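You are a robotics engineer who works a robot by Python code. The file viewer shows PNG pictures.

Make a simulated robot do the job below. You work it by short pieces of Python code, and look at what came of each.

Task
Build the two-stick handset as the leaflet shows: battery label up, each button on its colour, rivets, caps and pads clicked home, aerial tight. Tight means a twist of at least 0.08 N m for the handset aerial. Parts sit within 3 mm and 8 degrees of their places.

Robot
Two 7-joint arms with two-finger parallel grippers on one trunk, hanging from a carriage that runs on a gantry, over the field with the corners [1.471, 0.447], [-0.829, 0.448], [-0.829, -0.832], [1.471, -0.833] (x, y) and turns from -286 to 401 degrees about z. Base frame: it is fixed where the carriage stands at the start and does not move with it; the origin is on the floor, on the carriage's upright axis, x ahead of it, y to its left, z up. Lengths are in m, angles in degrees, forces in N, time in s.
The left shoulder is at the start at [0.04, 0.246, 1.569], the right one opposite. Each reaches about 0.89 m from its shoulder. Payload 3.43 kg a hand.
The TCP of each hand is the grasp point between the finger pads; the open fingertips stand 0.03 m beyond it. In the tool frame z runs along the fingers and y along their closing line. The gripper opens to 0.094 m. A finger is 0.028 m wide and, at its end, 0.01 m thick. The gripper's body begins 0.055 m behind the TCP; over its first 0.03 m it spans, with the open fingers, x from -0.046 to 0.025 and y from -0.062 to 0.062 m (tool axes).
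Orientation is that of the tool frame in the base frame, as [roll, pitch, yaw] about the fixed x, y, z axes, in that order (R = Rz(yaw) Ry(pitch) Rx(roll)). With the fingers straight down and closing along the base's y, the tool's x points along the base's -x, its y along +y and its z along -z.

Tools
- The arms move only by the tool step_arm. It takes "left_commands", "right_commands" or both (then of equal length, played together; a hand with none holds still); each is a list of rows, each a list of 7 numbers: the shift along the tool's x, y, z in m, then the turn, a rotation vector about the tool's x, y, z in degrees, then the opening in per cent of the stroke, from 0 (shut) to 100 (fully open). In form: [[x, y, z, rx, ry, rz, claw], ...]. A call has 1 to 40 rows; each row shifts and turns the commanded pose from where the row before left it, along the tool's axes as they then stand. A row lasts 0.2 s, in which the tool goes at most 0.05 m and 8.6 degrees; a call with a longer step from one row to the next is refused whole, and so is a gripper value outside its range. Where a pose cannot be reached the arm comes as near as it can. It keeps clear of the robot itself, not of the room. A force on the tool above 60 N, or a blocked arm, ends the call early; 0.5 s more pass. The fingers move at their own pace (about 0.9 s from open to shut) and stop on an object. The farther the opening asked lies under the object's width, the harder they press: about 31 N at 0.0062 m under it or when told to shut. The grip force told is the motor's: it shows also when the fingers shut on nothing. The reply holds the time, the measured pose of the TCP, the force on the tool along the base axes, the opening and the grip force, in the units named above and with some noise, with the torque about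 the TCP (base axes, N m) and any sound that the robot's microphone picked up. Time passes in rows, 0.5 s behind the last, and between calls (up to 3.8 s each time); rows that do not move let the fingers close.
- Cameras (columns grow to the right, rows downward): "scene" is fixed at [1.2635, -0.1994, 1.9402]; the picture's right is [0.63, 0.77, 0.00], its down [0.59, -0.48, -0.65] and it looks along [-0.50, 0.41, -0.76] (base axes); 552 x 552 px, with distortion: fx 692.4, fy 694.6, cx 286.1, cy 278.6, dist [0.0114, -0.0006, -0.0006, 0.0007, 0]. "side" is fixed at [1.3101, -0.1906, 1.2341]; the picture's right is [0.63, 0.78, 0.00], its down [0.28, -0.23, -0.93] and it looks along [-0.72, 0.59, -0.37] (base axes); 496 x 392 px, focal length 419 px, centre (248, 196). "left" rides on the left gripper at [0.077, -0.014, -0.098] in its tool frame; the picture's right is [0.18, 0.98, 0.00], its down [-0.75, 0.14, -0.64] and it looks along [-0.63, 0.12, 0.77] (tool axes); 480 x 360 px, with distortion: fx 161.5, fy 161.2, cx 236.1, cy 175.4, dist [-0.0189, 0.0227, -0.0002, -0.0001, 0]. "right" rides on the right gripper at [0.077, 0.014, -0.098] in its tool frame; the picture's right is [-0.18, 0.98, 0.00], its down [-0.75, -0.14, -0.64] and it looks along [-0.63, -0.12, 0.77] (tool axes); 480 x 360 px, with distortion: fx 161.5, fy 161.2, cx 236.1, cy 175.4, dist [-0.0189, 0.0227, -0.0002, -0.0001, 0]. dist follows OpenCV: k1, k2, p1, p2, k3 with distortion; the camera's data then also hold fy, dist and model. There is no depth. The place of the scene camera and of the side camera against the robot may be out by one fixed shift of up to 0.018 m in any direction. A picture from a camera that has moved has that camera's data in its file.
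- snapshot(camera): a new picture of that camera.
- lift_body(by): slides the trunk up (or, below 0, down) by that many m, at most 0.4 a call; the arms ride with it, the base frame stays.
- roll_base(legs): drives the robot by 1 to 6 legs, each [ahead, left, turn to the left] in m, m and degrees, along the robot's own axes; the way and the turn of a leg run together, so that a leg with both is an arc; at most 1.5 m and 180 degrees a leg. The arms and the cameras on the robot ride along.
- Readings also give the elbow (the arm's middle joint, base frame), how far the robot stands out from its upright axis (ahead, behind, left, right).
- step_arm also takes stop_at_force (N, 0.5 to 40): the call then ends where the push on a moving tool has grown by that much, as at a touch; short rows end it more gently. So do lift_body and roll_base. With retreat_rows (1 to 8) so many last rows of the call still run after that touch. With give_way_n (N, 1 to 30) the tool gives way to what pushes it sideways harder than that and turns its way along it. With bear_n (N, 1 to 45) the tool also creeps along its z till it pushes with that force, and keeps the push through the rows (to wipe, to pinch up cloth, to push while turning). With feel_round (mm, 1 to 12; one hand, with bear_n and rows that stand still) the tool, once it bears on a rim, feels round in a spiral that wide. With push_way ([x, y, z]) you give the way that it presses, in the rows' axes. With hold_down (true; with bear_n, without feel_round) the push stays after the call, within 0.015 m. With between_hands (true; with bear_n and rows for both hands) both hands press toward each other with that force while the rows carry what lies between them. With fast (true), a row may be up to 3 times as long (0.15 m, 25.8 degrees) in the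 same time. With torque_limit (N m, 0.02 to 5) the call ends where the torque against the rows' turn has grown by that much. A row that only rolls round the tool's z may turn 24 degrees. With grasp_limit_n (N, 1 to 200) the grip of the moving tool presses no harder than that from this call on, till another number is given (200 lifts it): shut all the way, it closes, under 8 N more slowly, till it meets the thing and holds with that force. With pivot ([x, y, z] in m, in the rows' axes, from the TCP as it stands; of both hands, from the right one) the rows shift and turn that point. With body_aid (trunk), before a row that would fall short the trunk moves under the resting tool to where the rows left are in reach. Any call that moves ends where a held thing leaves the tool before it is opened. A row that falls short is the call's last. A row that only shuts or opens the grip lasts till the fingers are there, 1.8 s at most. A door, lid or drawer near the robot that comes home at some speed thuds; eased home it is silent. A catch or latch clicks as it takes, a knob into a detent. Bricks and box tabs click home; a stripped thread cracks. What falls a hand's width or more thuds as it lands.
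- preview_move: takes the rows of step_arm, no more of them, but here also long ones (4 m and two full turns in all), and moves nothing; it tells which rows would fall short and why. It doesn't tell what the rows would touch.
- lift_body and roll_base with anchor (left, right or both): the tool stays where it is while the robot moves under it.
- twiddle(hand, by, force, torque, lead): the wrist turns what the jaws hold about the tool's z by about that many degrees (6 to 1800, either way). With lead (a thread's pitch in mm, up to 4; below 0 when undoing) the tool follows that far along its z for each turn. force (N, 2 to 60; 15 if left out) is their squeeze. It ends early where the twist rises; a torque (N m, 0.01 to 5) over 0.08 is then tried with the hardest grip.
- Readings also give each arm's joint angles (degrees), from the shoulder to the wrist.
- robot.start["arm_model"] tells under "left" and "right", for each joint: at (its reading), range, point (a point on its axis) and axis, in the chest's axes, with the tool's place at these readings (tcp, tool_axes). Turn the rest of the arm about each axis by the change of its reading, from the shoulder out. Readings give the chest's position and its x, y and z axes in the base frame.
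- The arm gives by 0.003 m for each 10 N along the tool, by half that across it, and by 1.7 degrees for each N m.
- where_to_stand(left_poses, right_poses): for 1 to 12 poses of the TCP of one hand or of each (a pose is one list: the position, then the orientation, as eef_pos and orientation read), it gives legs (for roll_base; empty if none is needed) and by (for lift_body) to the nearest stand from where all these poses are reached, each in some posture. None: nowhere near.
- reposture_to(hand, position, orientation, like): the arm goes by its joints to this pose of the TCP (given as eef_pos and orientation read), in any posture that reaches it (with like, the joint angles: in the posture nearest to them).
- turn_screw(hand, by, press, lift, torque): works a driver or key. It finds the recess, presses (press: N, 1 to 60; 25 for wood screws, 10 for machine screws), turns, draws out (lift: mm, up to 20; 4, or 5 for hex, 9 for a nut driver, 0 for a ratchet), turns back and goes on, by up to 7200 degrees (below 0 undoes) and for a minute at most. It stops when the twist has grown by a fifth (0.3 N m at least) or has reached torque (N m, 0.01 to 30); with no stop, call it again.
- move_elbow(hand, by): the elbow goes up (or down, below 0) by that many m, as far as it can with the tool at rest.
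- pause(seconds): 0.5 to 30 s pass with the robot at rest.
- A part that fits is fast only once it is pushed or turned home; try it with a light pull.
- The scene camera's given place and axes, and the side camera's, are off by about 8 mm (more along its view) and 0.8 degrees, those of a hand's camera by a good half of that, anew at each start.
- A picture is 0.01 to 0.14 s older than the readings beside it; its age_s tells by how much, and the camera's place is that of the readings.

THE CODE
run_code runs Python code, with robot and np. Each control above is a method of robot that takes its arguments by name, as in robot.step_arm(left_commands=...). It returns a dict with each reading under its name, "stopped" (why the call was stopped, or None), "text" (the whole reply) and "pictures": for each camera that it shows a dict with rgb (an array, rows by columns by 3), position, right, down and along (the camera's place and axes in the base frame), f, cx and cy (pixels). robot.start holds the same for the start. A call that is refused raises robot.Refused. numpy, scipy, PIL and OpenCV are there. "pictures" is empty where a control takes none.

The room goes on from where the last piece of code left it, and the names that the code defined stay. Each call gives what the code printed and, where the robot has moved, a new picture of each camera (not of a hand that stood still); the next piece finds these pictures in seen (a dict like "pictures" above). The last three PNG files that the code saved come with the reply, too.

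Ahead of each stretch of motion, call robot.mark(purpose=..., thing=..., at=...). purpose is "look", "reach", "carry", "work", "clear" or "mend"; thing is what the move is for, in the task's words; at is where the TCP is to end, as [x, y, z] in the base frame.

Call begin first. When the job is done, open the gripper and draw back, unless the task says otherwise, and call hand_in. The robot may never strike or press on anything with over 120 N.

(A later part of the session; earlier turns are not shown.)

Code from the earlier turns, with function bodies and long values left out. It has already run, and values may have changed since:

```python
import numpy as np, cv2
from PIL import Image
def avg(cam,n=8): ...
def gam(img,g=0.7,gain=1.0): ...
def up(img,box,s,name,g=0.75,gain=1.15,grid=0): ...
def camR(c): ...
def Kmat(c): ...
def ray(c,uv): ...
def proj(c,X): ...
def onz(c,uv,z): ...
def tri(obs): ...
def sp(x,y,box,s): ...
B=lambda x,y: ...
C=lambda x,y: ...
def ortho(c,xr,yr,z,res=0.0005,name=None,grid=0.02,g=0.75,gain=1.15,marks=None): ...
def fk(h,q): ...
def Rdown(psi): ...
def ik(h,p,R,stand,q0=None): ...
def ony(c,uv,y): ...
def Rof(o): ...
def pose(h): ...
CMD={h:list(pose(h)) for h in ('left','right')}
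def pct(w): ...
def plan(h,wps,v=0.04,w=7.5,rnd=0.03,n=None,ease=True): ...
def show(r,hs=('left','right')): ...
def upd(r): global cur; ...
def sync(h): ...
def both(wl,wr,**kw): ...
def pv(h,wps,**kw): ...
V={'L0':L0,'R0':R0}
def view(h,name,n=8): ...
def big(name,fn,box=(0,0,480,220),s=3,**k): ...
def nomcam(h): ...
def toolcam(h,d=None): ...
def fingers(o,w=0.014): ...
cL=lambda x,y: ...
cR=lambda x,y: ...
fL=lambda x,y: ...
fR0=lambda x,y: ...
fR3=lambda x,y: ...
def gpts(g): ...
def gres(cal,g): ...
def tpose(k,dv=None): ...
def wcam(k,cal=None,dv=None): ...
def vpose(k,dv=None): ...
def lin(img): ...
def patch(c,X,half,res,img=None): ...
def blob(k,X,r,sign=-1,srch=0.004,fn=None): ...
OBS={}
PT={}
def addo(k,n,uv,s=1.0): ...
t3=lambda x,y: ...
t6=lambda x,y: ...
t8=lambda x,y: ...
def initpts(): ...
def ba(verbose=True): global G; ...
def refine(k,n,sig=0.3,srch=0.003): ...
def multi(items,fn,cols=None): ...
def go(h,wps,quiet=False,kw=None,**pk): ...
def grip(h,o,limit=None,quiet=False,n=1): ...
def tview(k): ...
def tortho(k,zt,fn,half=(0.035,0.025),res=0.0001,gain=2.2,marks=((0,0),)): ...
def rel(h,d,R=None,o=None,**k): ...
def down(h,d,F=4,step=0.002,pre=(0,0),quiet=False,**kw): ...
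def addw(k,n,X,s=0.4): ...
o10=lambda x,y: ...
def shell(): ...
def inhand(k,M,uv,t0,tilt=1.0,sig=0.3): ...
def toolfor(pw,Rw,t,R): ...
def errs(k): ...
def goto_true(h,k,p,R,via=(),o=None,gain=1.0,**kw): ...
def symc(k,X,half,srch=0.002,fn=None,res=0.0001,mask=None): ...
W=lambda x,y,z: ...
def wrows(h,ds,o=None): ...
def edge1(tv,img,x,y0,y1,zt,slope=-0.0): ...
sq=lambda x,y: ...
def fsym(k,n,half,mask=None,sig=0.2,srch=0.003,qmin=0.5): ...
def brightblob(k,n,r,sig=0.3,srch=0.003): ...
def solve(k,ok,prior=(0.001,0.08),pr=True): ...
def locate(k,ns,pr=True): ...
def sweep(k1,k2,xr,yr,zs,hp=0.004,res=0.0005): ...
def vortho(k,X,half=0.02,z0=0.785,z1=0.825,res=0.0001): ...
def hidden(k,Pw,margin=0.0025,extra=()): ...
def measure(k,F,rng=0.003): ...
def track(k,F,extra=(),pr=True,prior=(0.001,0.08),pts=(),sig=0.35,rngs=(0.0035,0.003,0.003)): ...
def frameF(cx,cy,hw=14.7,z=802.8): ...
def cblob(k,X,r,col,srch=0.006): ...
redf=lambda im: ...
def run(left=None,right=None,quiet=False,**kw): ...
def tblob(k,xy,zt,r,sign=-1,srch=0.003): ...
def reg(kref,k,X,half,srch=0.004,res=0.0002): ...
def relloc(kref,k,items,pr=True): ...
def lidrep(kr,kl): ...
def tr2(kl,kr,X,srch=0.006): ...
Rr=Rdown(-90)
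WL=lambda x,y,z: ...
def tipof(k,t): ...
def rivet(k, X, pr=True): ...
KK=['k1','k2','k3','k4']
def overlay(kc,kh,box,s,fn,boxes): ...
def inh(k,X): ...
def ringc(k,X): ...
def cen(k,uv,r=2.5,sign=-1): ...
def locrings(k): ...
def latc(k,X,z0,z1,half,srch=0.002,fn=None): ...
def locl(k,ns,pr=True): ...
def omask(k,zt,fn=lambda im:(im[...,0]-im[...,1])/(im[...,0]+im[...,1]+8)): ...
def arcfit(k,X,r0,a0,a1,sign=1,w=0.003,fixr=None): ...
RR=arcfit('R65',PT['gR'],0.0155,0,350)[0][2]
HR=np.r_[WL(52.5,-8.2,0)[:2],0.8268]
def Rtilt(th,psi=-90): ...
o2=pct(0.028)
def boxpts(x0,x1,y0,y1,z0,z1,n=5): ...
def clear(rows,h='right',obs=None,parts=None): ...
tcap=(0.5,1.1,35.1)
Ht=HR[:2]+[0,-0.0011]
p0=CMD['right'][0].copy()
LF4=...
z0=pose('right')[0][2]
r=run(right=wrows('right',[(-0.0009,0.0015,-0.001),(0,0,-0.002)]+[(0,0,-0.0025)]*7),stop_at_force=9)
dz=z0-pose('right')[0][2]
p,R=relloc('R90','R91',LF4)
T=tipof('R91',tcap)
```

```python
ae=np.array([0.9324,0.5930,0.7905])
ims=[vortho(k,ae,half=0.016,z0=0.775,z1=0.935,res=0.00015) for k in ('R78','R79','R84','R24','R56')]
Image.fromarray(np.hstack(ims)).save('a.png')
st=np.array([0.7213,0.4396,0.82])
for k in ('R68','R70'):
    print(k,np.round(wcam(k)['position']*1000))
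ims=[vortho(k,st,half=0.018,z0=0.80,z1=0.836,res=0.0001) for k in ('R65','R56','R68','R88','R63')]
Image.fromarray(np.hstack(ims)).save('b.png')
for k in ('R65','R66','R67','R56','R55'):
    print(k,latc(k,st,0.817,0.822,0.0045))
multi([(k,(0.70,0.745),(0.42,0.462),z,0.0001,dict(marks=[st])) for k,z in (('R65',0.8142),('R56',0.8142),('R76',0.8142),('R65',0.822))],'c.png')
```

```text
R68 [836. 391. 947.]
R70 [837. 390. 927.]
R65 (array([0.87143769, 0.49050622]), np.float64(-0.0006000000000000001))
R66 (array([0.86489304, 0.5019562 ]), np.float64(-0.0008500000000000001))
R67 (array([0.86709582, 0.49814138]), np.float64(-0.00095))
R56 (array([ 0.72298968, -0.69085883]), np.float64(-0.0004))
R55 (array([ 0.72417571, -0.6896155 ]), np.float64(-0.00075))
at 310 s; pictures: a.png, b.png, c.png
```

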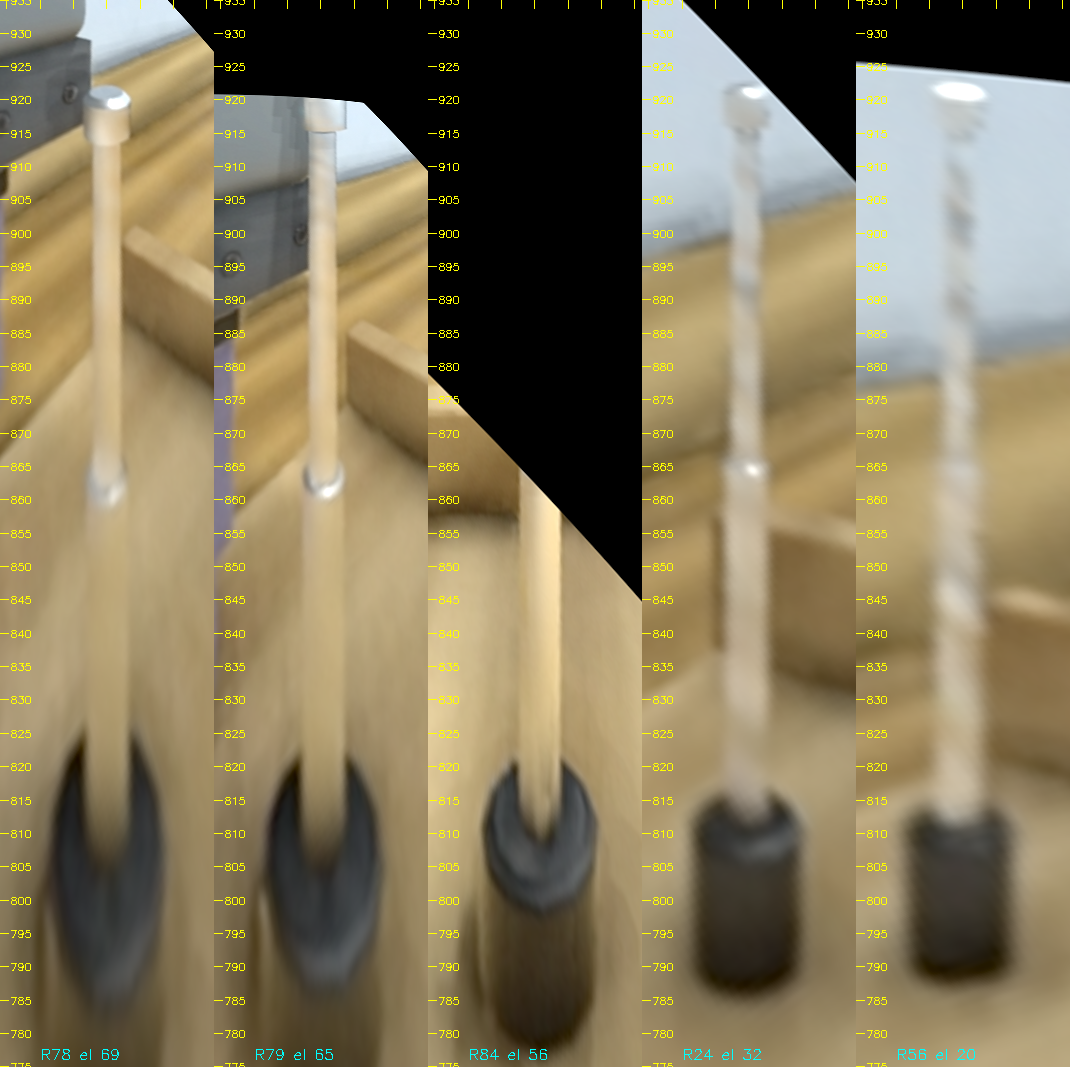

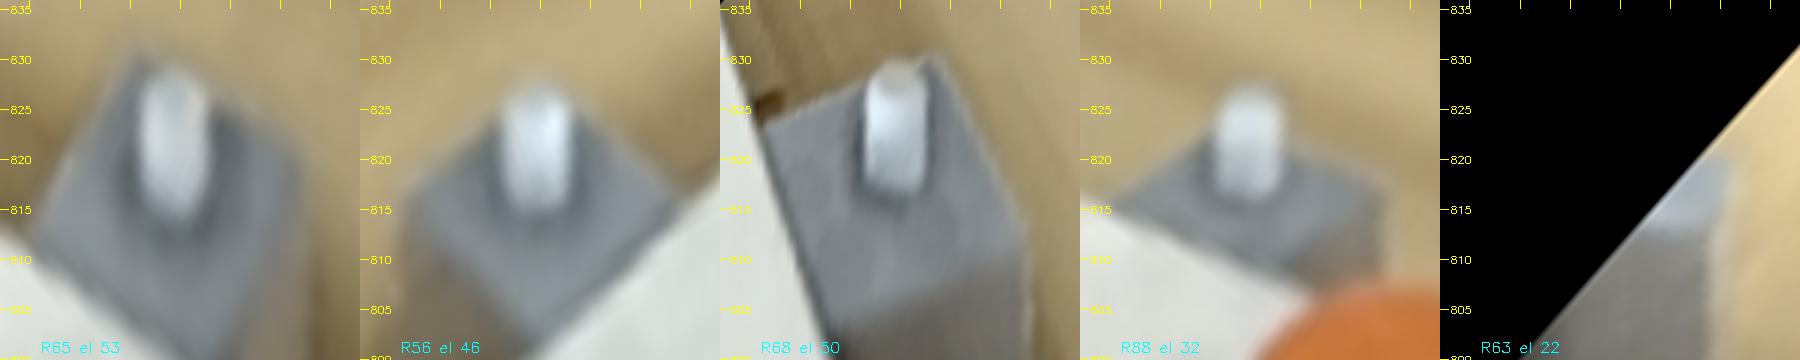

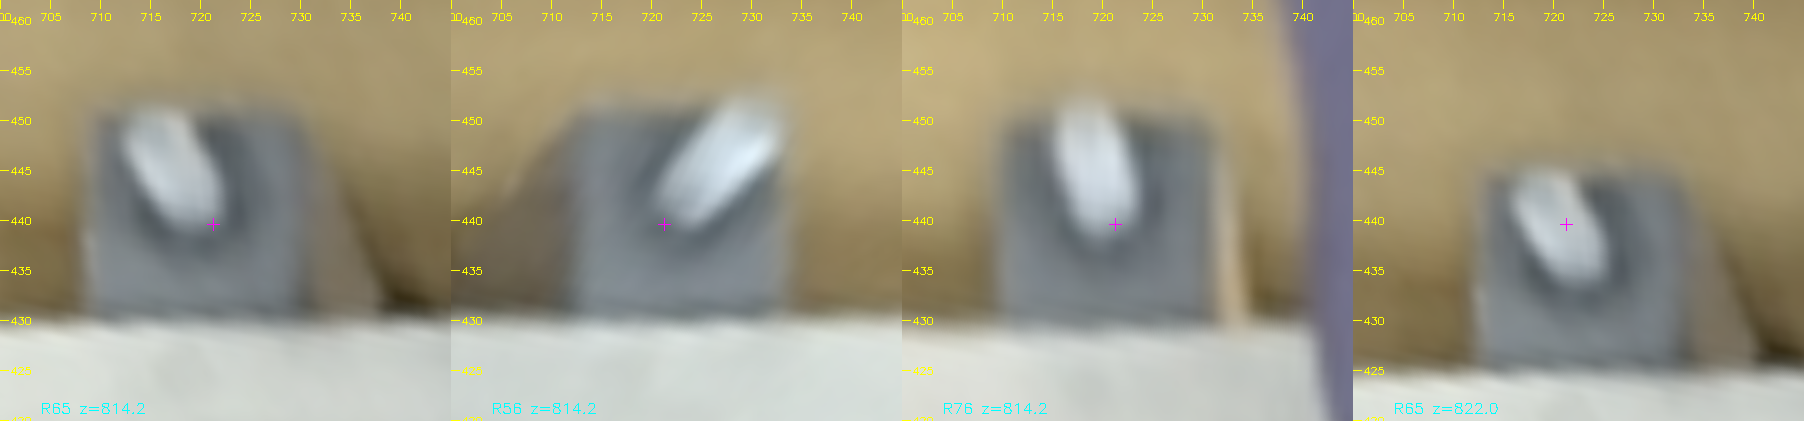

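```python
robot.mark(purpose='clear',thing='cap',at=[0.773,0.36,0.885])
r=grip('right',o2)
o3=pct(0.024); p0=CMD['right'][0].copy()
robot.mark(purpose='reach',thing='aerial',at=[ae[0],ae[1],0.872])
wps=[(p0+[0,0,0.033],Rr,o2),(np.array([0.82,0.39,0.889]),Rr,o2),(np.array([0.9324,0.51,0.885]),Rr,o3),(np.array([0.9324,0.556,0.880]),Rr,o3)]
r=go('right',wps,rnd=0.02)
view('right','R92'); big('R92','a.png')
p,R=locate('R92',KK)
print(inh('R92',ae))
multi([('R92',(0.91,0.955),(0.57,0.63),z,0.0001,dict(marks=[ae],gain=3)) for z in (0.7905,0.8105)],'b.png')
cD=avg('side',8); cD['hand']='side'; V['D27']=cD
up(cD['rgb'],(380,130,470,260),7,'c.png',grid=10,gain=1.8)
```

```text
t 310.4 stopped None
right pos [0.7732, 0.3596, 0.8536] ori [179.8, -0.1, -89.9] F [-0.7, 0.0, -0.1] M [0.02, -0.01, -0.01] open 0.0286 gf 0.1 q [-27.4, 14.4, -24.8, 114.5, -5.3, -83.7, 33.5]
  > right joints allow a turn about the tool's z of: [210.0, -320.0]
  meas-cmd mm [0.  0.  0.5] deg [-0.1  0.2  0.1]
t 312.7 stopped None
right pos [0.9328, 0.5563, 0.88] ori [179.9, -0.3, -89.9] F [-0.2, 0.0, -1.2] M [-0.05, -0.01, 0.02] open 0.0245 gf 0.1 q [-1.3, -1.0, 11.2, 94.5, -11.6, -93.3, 0.1]
  > right joints allow a turn about the tool's z of: [240.0, -230.0]
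  meas-cmd mm [0.4 0.3 0. ] deg [-0.3  0.1  0.1]
R92 {'k1': [-0.0, -0.02], 'k2': [-0.09, 0.07], 'k3': [-0.06, 0.06], 'k4': [0.2, -0.1]} dv [-0.11  0.44 -0.3 ] [ 0.01  0.   -0.  ]
  true [932.56 556.94 880.25] tip [932.47 556.76 850.25] psi -90.01 true-cmd [0.16 0.94 0.25]
[ 0.1  36.6  89.53]
at 313 s; pictures: scene, right, side, a.png, b.png, c.png
```

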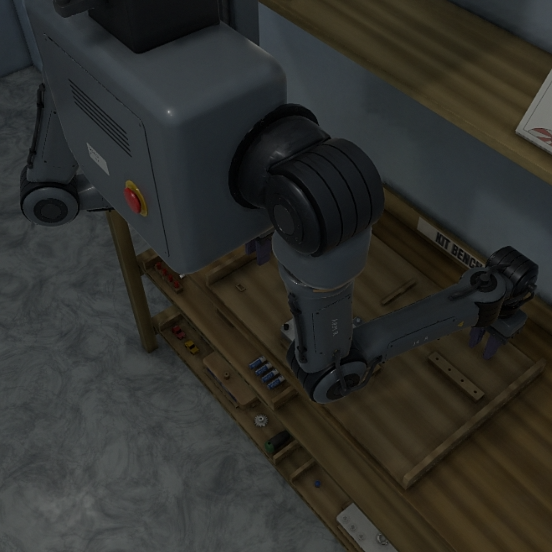

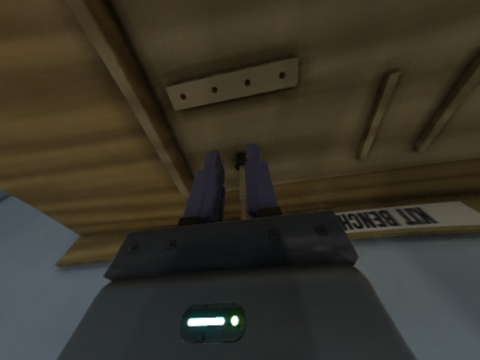

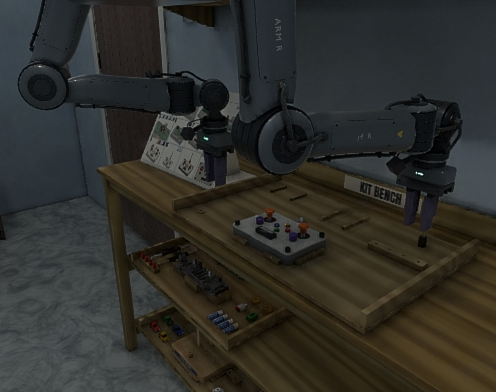

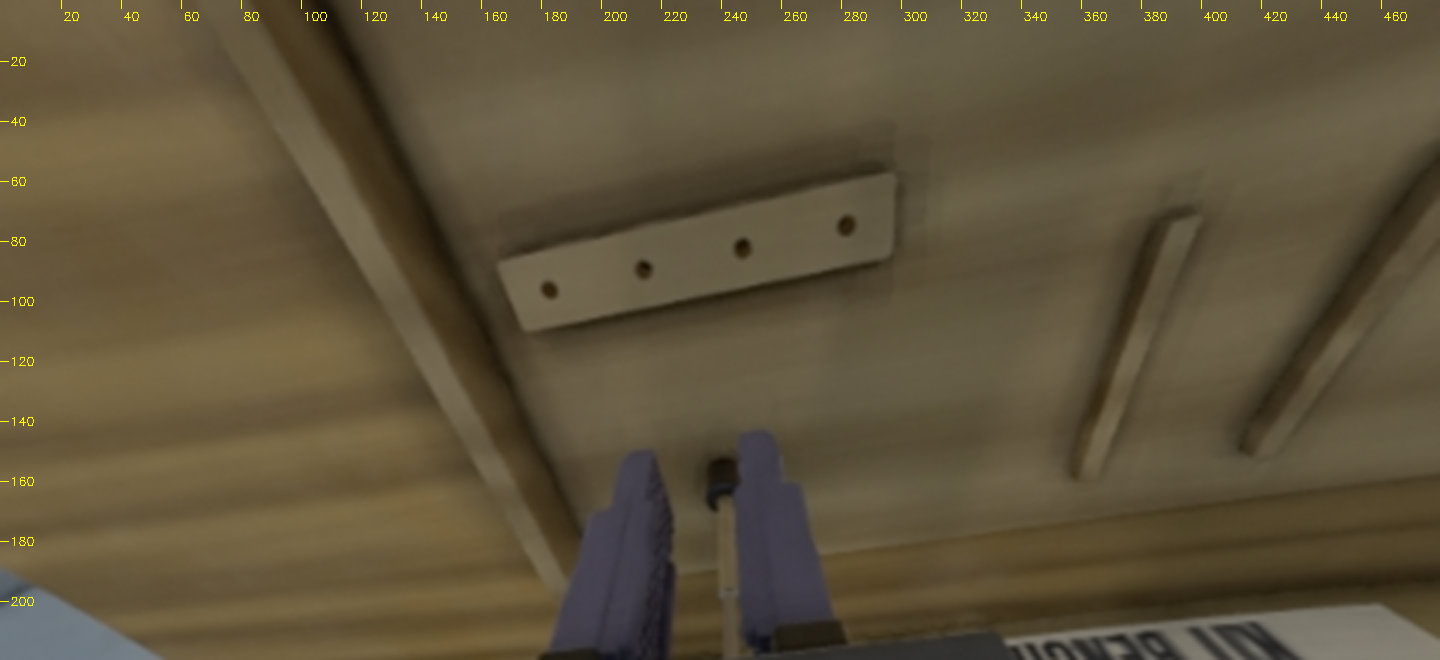

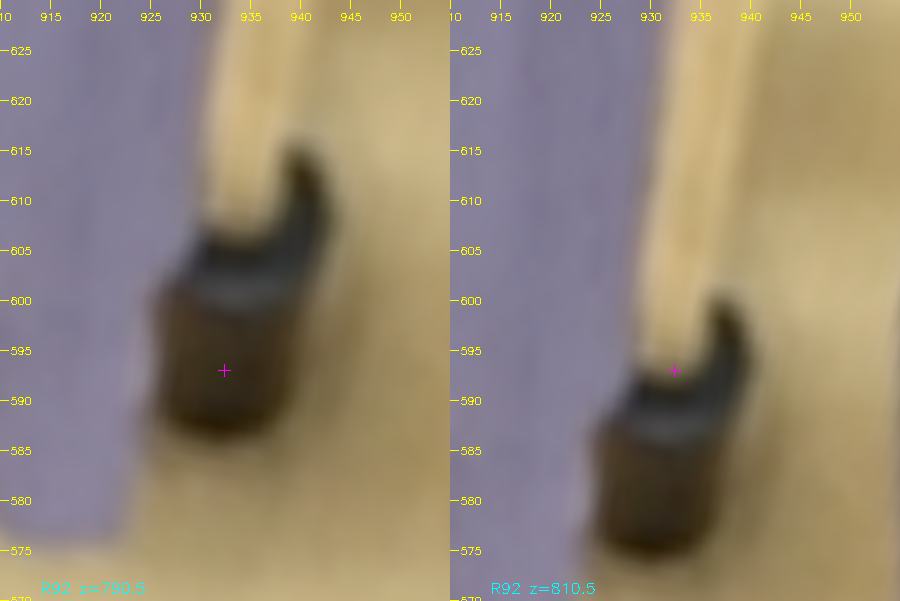

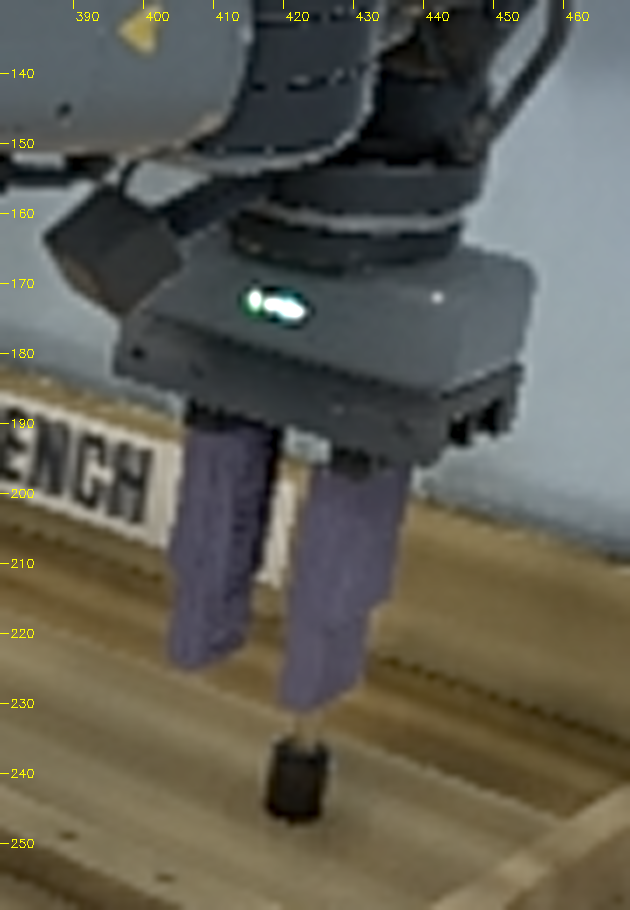

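```python
ae=np.array([0.9322,0.5936,0.7905])
p0=CMD['right'][0].copy()
r=go('right',[(p0+[-0.0005,0.030,-0.003],Rr,pct(0.02)),(p0+[-0.0005,0.0369,-0.0065],Rr,pct(0.018))],v=0.012,rnd=0.006)
view('right','R93'); p,R=locate('R93',KK)
print(inh('R93',ae),inh('R93',ae+[0,0,0.13]))
tortho('R93',p[2]-0.7905,'a.png',half=(0.02,0.03),res=0.00008,gain=3); big('R93','b.png',box=(180,110,300,230),s=7,gain=2)
```

```text
t 314.0 stopped None
right pos [0.9311, 0.5919, 0.8723] ori [179.8, -0.3, -89.9] F [0.3, 0.2, -0.4] M [0.02, 0.02, -0.01] open 0.0187 gf 0.1 q [4.7, 0.4, 9.6, 86.5, -10.8, -91.6, 0.9]
  > right joints allow a turn about the tool's z of: [260.0, -240.0]
  meas-cmd mm [-0.8 -1.  -1.2] deg [-0.3  0.2  0.1]
R93 {'k1': [0.09, 0.01], 'k2': [-0.08, -0.02], 'k3': [-0.06, 0.08], 'k4': [-0.06, 0.06]} dv [1.19 1.01 0.44] [ 0.   -0.01  0.01]
  true [931.67 592.68 873.14] tip [931.58 592.51 843.14] psi -89.98 true-cmd [-0.23 -0.22 -0.36]
[ 0.79  1.39 82.63] [  0.38   0.65 -47.36]
at 314 s; pictures: scene, right, side, a.png, b.png
```

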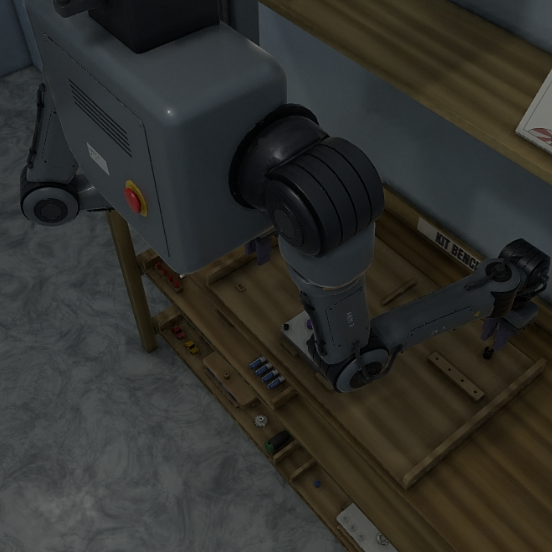

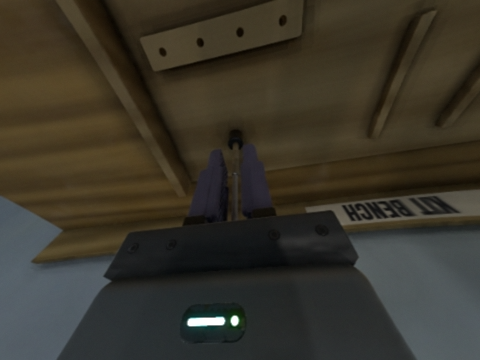

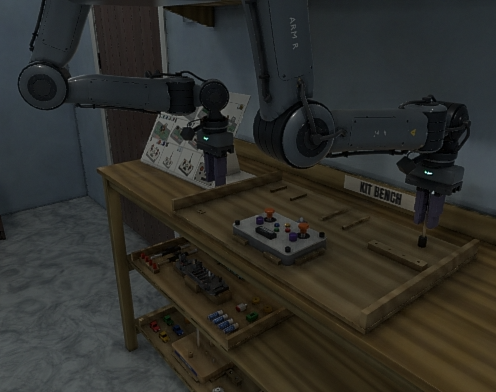

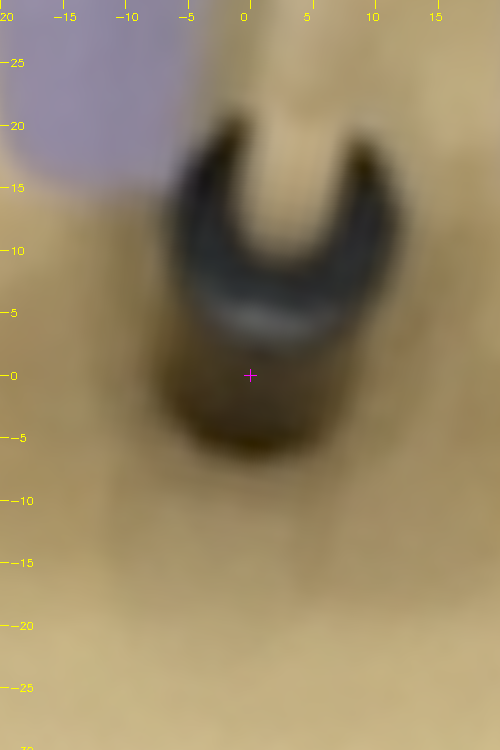

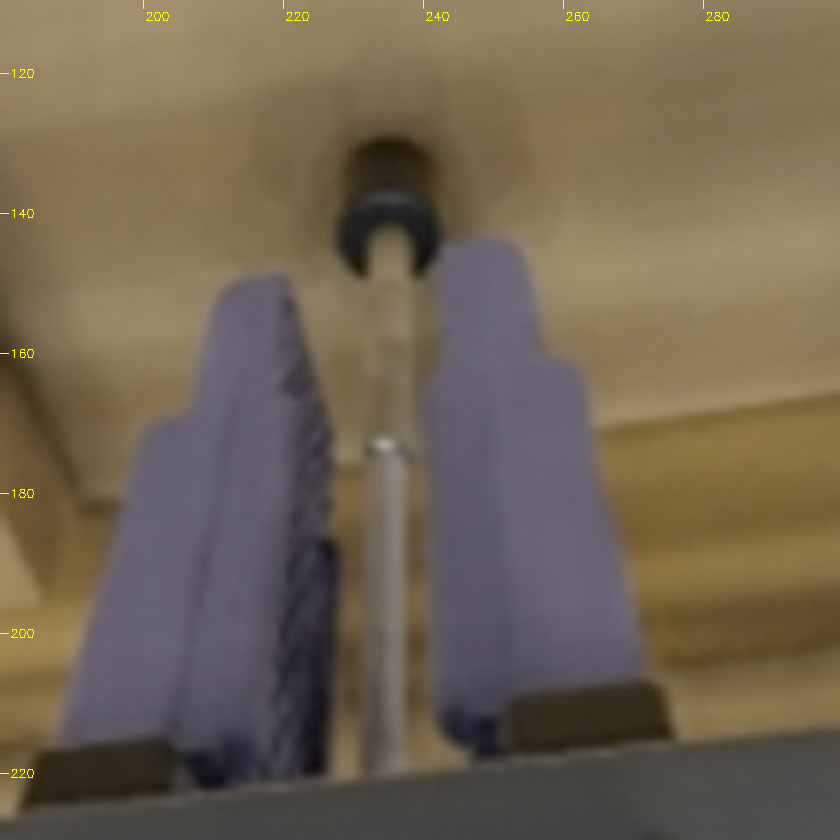

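```python
r=run(right=wrows('right',[(0.0,0.0009,-0.0007)]))
view('right','R94'); p,R=locate('R94',KK); print(inh('R94',ae))
r=grip('right',0)
view('right','R95'); p,R=locate('R95',KK); print(inh('R95',ae))
tortho('R95',p[2]-0.7905,'a.png',half=(0.02,0.03),res=0.00008,gain=3); big('R95','b.png',box=(180,110,300,230),s=7,gain=2)
```

```text
t 314.5 stopped None
right pos [0.9315, 0.5943, 0.8718] ori [179.9, -0.3, -90.0] F [0.2, -0.3, -0.9] M [0.02, -0.01, -0.02] open 0.0187 gf 0.1 q [4.9, 0.5, 9.5, 86.1, -10.7, -91.3, 0.9]
  > right joints allow a turn about the tool's z of: [260.0, -240.0]
  meas-cmd mm [-0.4  0.5 -1. ] deg [-0.3  0.1 -0. ]
R94 {'k1': [0.04, 0.05], 'k2': [-0.11, -0.08], 'k3': [0.0, 0.05], 'k4': [0.03, 0.06]} dv [ 0.58  0.9  -0.02] [ 0.01 -0.    0.01]
  true [931.82 594.89 872.22] tip [931.73 594.71 842.22] psi -89.99 true-cmd [-0.08  1.09 -0.58]
[ 0.63 -0.8  81.73]
t 315.3 stopped None
right pos [0.9315, 0.5943, 0.8717] ori [179.9, -0.3, -90.0] F [-0.3, 0.2, 0.3] M [0.04, -0.02, 0.02] open 0.0047 gf 31.5 q [4.9, 0.5, 9.5, 86.1, -10.7, -91.3, 0.9]
  > right joints allow a turn about the tool's z of: [260.0, -240.0]
  meas-cmd mm [-0.4  0.5 -1.1] deg [-0.3  0.1 -0. ]
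R95 {'k1': [0.03, 0.04], 'k2': [-0.06, -0.1], 'k3': [-0.01, 0.09], 'k4': [-0.0, 0.06]} dv [0.57 1.01 0.07] [ 0.01 -0.    0.01]
  true [931.77 594.96 872.22] tip [931.68 594.78 842.22] psi -89.99 true-cmd [-0.13  1.16 -0.58]
[ 0.68 -0.86 81.72]
at 315 s; pictures: scene, right, side, a.png, b.png
```

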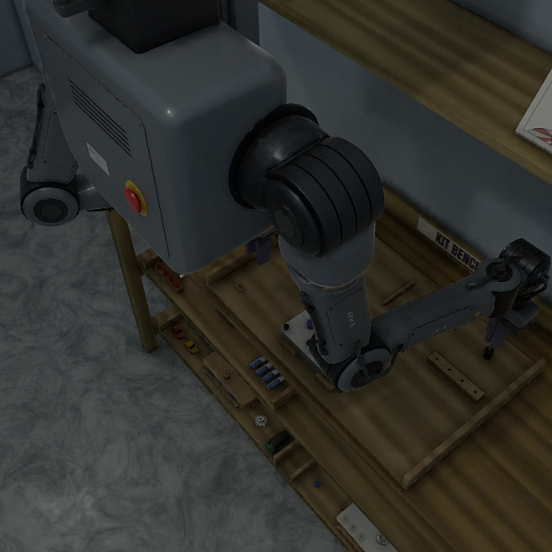

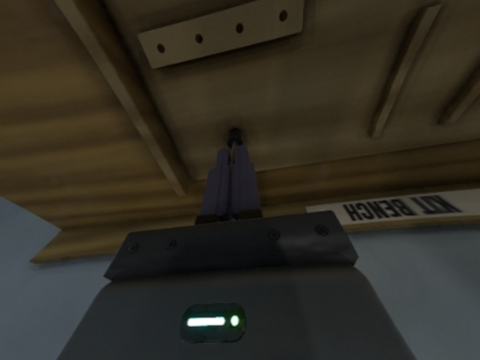

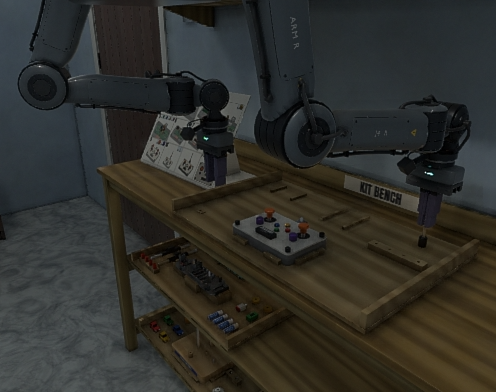

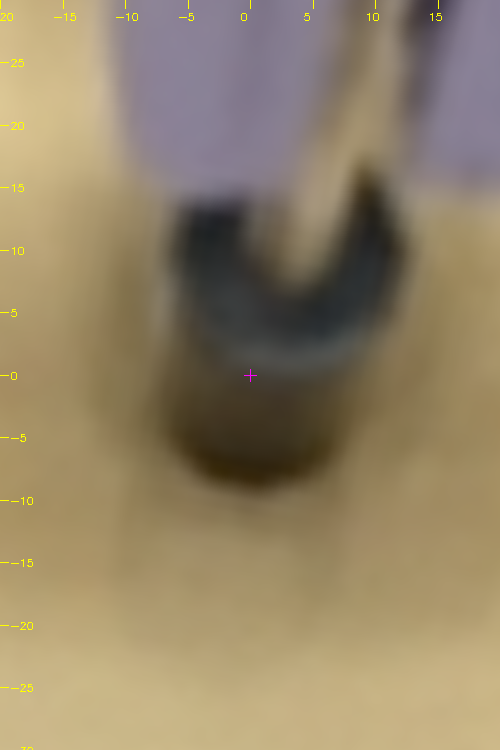

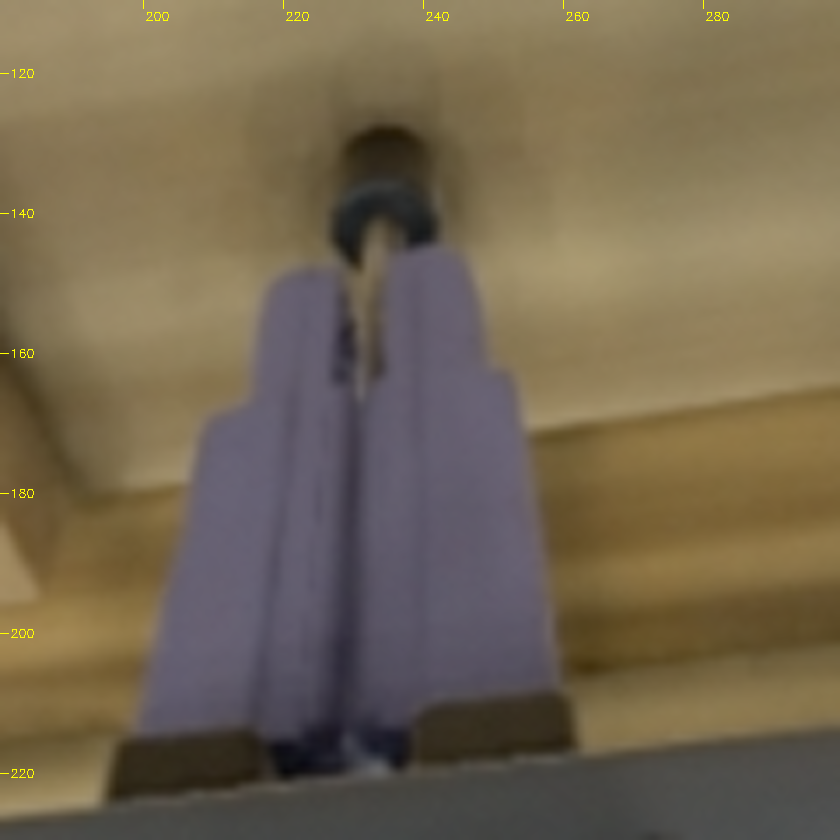

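```python
ta=(0.7,-1.2,81.7)
ST=np.r_[WL(0,72.2,0)[:2],0.826]; print(ST)
Ht=ST[:2]+[-0.0003,0.0015]; p0=CMD['right'][0].copy()
robot.mark(purpose='carry',thing='aerial',at=[Ht[0],Ht[1],0.905])
wps=[(p0+[0,0,0.03],Rr,0),(np.array([0.89,0.565,0.916]),Rr,0),(np.r_[Ht+[0.012,0.010],0.92],Rr,0),(np.r_[Ht,0.919],Rr,0),(np.r_[Ht,0.914],Rr,0)]
print(pv('right',wps,rnd=0.015))
r=go('right',wps,rnd=0.015)
view('right','R96'); view('left','L59'); big('R96','a.png'); big('L59','b.png',box=(0,110,90,200),s=9)
cD=avg('side',16); cD['hand']='side'; V['D28']=cD
up(cD['rgb'],(280,190,325,235),20,'c.png',grid=10,gain=2.2)
```

```text
[0.72034808 0.43950048 0.826     ]
(9, 'every row is in reach')
t 317.6 stopped None
right pos [0.7202, 0.4401, 0.914] ori [179.9, -0.3, -90.0] F [-0.3, -0.5, 0.2] M [0.0, -0.02, 0.03] open 0.0047 gf 31.4 q [-13.5, 6.2, -28.0, 112.6, -4.9, -98.1, 33.3]
  > right joints allow a turn about the tool's z of: [180.0, -150.0]
  meas-cmd mm [ 0.2 -0.9 -0. ] deg [-0.3  0.1 -0. ]
at 318 s; pictures: scene, right, side, a.png, b.png, c.png
```

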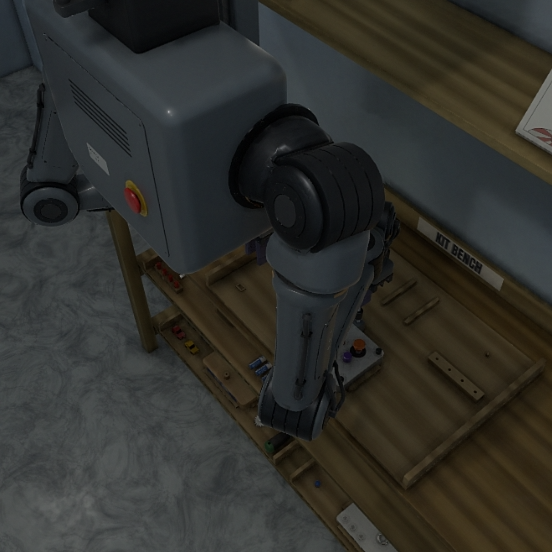

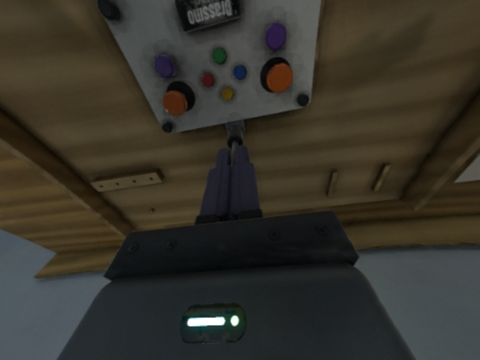

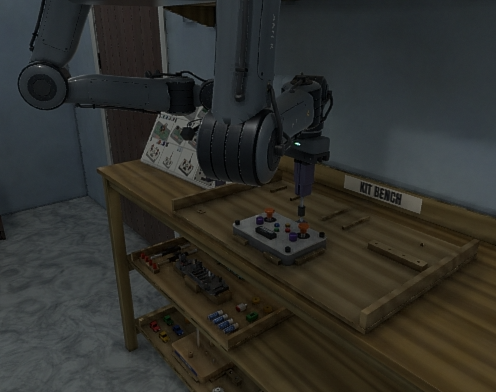

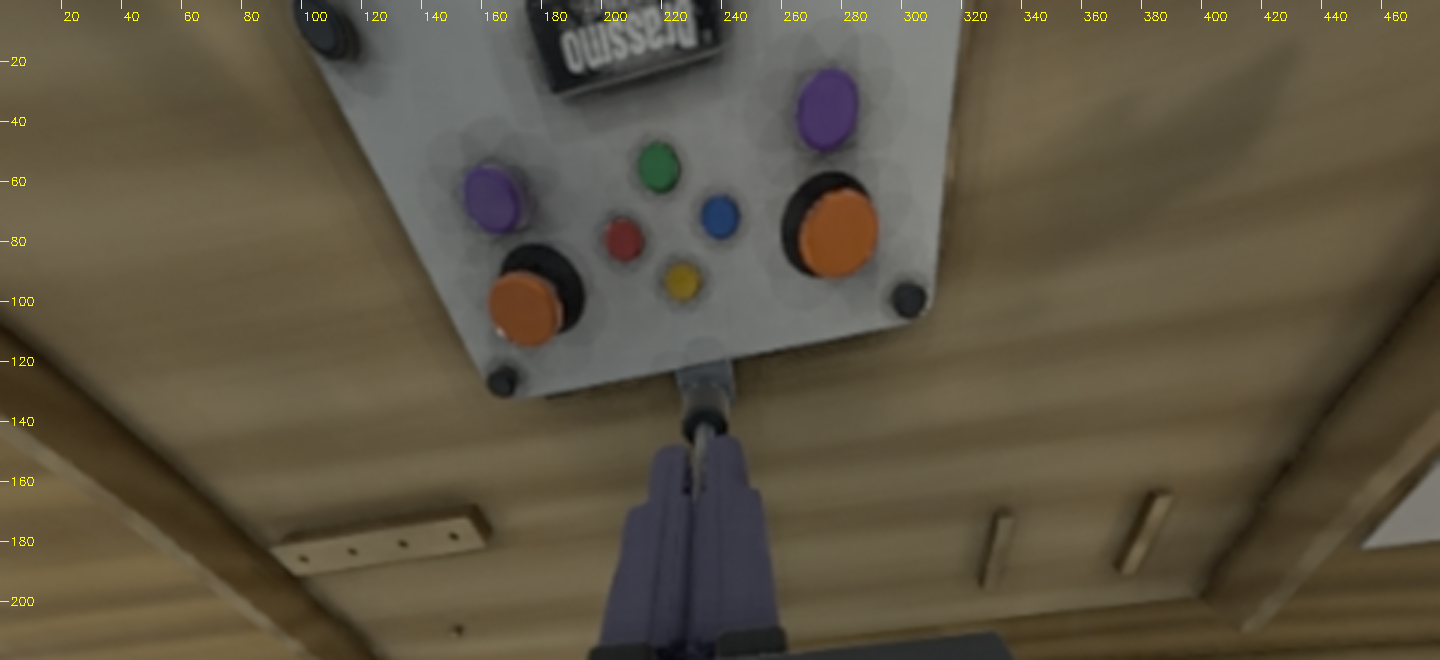

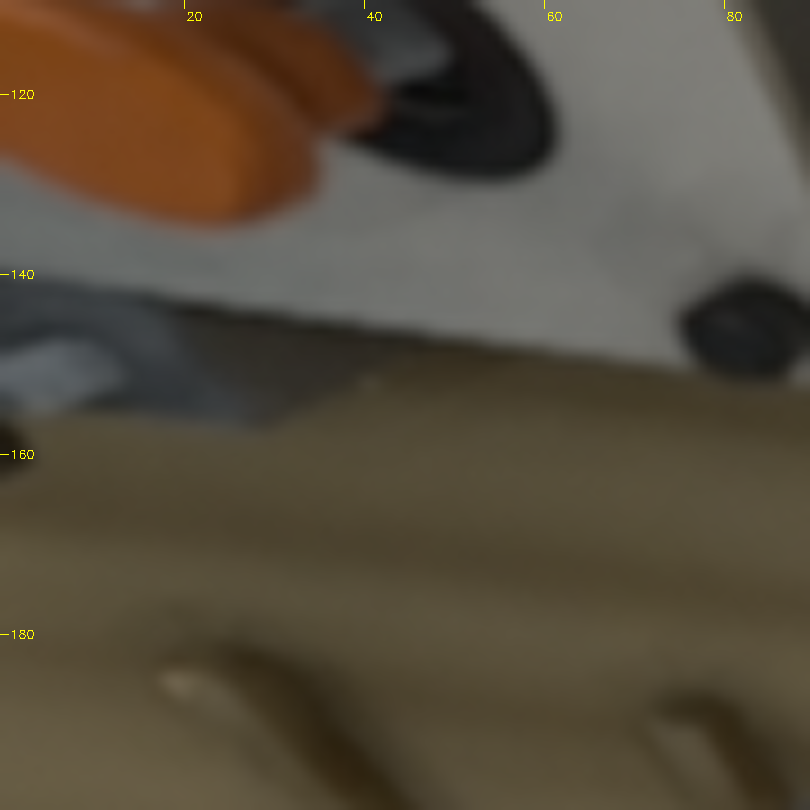

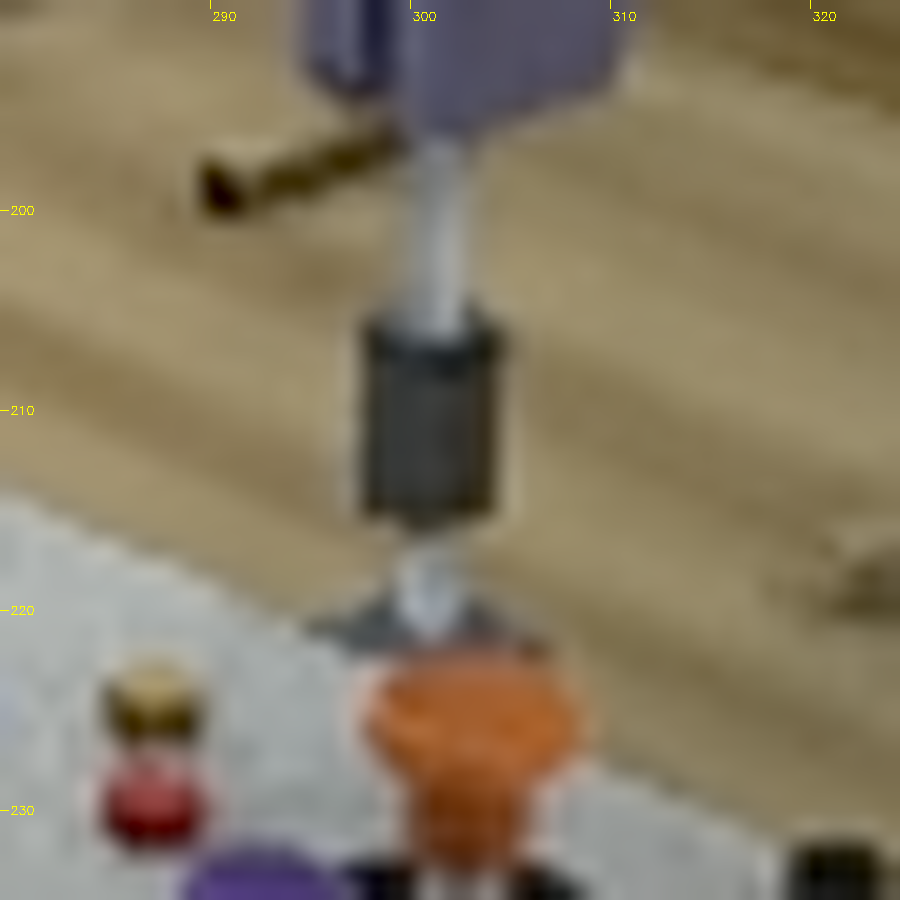

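```python
def locarc(k,pr=True):
    p,R=locl(k,['vBL','vBR'],pr=False)
    ok=[n for n in ('vBL','vBR') if (k,n) in OBS]
    for n,a0,a1 in (('gL',-100,40),('gR',130,290)):
        x,sd=arcfit(k,PT[n],0.0157,a0,a1,fixr=RR,w=0.002)
        if pr: print(n,np.round((x[:2]-PT[n][:2])*1000,2),round(sd,2))
        OBS.pop((k,n),None)
        if sd<0.35: addw(k,n,np.r_[x[:2],PT[n][2]],0.25); ok.append(n)
    return solve(k,ok,pr=pr)
p,R=locarc('R96')
T=tipof('R96',ta); print('base-stud',np.round((T-ST)*1000,2))
multi([('R96',(0.70,0.742),(0.415,0.465),z,0.00008,dict(marks=[ST if z<0.82 else T],gain=3)) for z in (0.8172,float(T[2]))],'a.png')
c=wcam('D28')
gD=lambda im:im.mean(2)
print('side: base',latc('D28',ST,T[2]+0.003,T[2]+0.012,0.011,srch=0.004),'stud',latc('D28',ST,0.8185,0.8215,0.005,srch=0.004))
```

```text
gL [ 0.25 -0.51] 0.15
gR [-0.  -0.4] 0.15
R96 {'vBL': [-0.06, -0.32], 'vBR': [-0.22, -0.25], 'gL': [0.14, 0.17], 'gR': [-0.02, 0.09]} dv [ 0.07 -0.03  0.33] [-0.   -0.   -0.01]
  true [720.12 439.49 914.61] tip [720.04 439.28 884.61] psi -90.06 true-cmd [ 0.07 -1.52  0.61]
base-stud [ 0.25 -1.77  6.92]
side: base (array([0.72826584, 0.68529473]), np.float64(-0.0002)) stud (array([0.72826584, 0.68529473]), np.float64(0.00075))
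at 318 s; pictures: a.png
```

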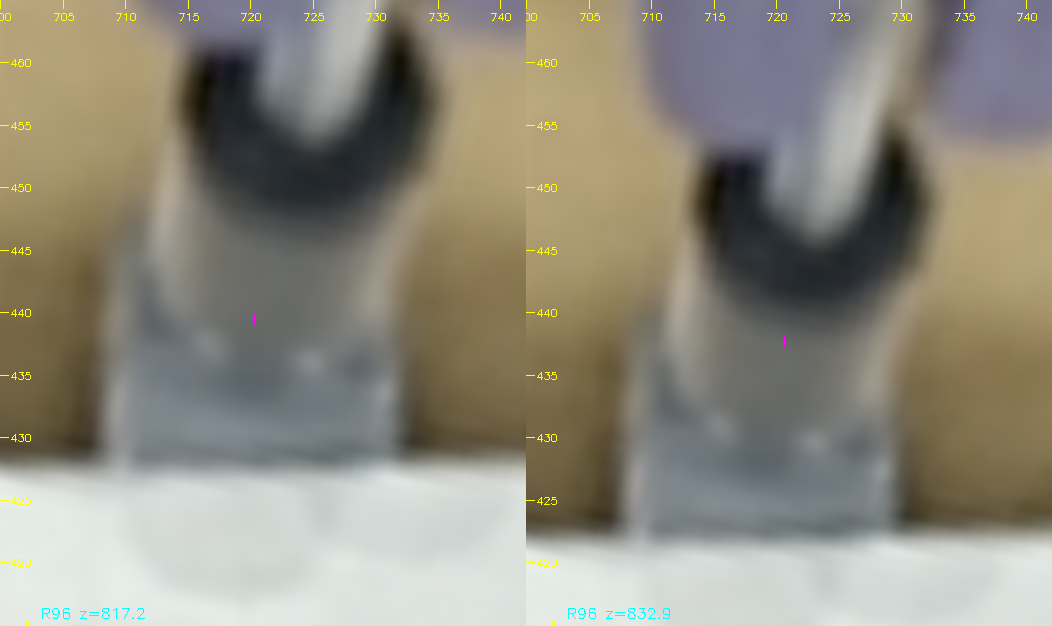

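```python
r=rel('right',(-0.0002,0.0015,-0.005),v=0.004)
view('right','R97'); p,R=locarc('R97')
T=tipof('R97',ta); print('base-stud',np.round((T-ST)*1000,2))
cD=avg('side',16); cD['hand']='side'; V['D29']=cD
print('side: base',latc('D29',ST,T[2]+0.003,T[2]+0.012,0.011,srch=0.004))
```

```text
t 318.3 stopped None
right pos [0.7193, 0.4424, 0.91] ori [179.9, -0.3, -90.0] F [-0.3, 0.2, -0.5] M [0.0, 0.01, 0.0] open 0.0047 gf 31.2 q [-13.1, 6.1, -28.1, 111.6, -4.9, -97.4, 33.2]
  > right joints allow a turn about the tool's z of: [190.0, -160.0]
  meas-cmd mm [-0.5 -0.1  1. ] deg [-0.3  0.1 -0. ]
gL [ 0.31 -0.53] 0.17
gR [ 0.06 -0.25] 0.17
R97 {'vBL': [-0.21, -0.34], 'vBR': [-0.08, -0.27], 'gL': [0.16, 0.23], 'gR': [-0.02, -0.0]} dv [-0.1  -0.4  -0.53] [-0.    0.   -0.02]
  true [719.61 441.57 909.88] tip [719.52 441.39 879.88] psi -89.99 true-cmd [-0.23 -0.93  0.88]
base-stud [-0.3   0.39  2.19]
side: base (array([0.72826584, 0.68529473]), np.float64(0.0007))
at 318 s; pictures: scene, right, side
```

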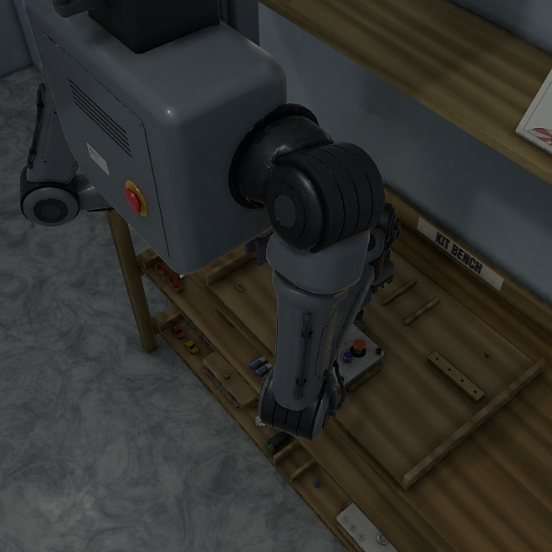

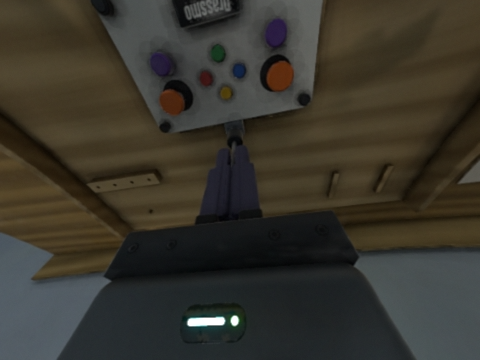

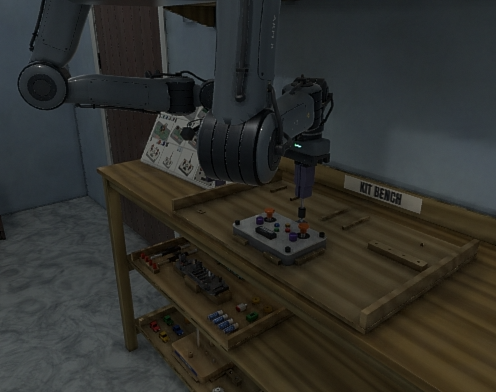

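```python
robot.mark(purpose='work',thing='aerial',at=[0.72,0.442,0.90])
r=run(right=wrows('right',[(0.0002,-0.0002,-0.001)]+[(0,0,-0.002)]*6),stop_at_force=4)
view('right','R98'); p,R=locarc('R98',pr=False)
T=tipof('R98',ta); print('base-stud',np.round((T-ST)*1000,2))
cD=avg('side',16); cD['hand']='side'; V['D30']=cD
print('side: base',latc('D30',ST,T[2]+0.005,T[2]+0.014,0.011,srch=0.004))
up(cD['rgb'],(280,190,325,235),20,'c.png',grid=10,gain=2.2)
view('left','L60'); big('L60','b.png',box=(0,120,60,180),s=12)
```

```text
t 319.7 stopped stopped in row 4 (right hand): the force on the tool changed by as much as was asked; the commanded pose now lies on the row's line, as far along as the tool got
right pos [0.7195, 0.4414, 0.9078] ori [179.9, -0.3, -90.0] F [0.1, 0.1, 0.3] M [0.02, 0.01, 0.03] open 0.0047 gf 30.8 q [-13.1, 6.2, -28.1, 111.2, -4.8, -97.0, 33.2]
  > right joints allow a turn about the tool's z of: [190.0, -170.0]
  > stopped in row 4 (right hand): the force on the tool changed by as much as was asked; the commanded pose now lies on the row's line, as far along as the tool got
  meas-cmd mm [0. 0. 0.] deg [-0.3  0.1 -0. ]
base-stud [-0.34  0.54 -0.48]
side: base (array([0.72826584, 0.68529473]), np.float64(0.00115))
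at 320 s; pictures: scene, side, c.png, b.png
```

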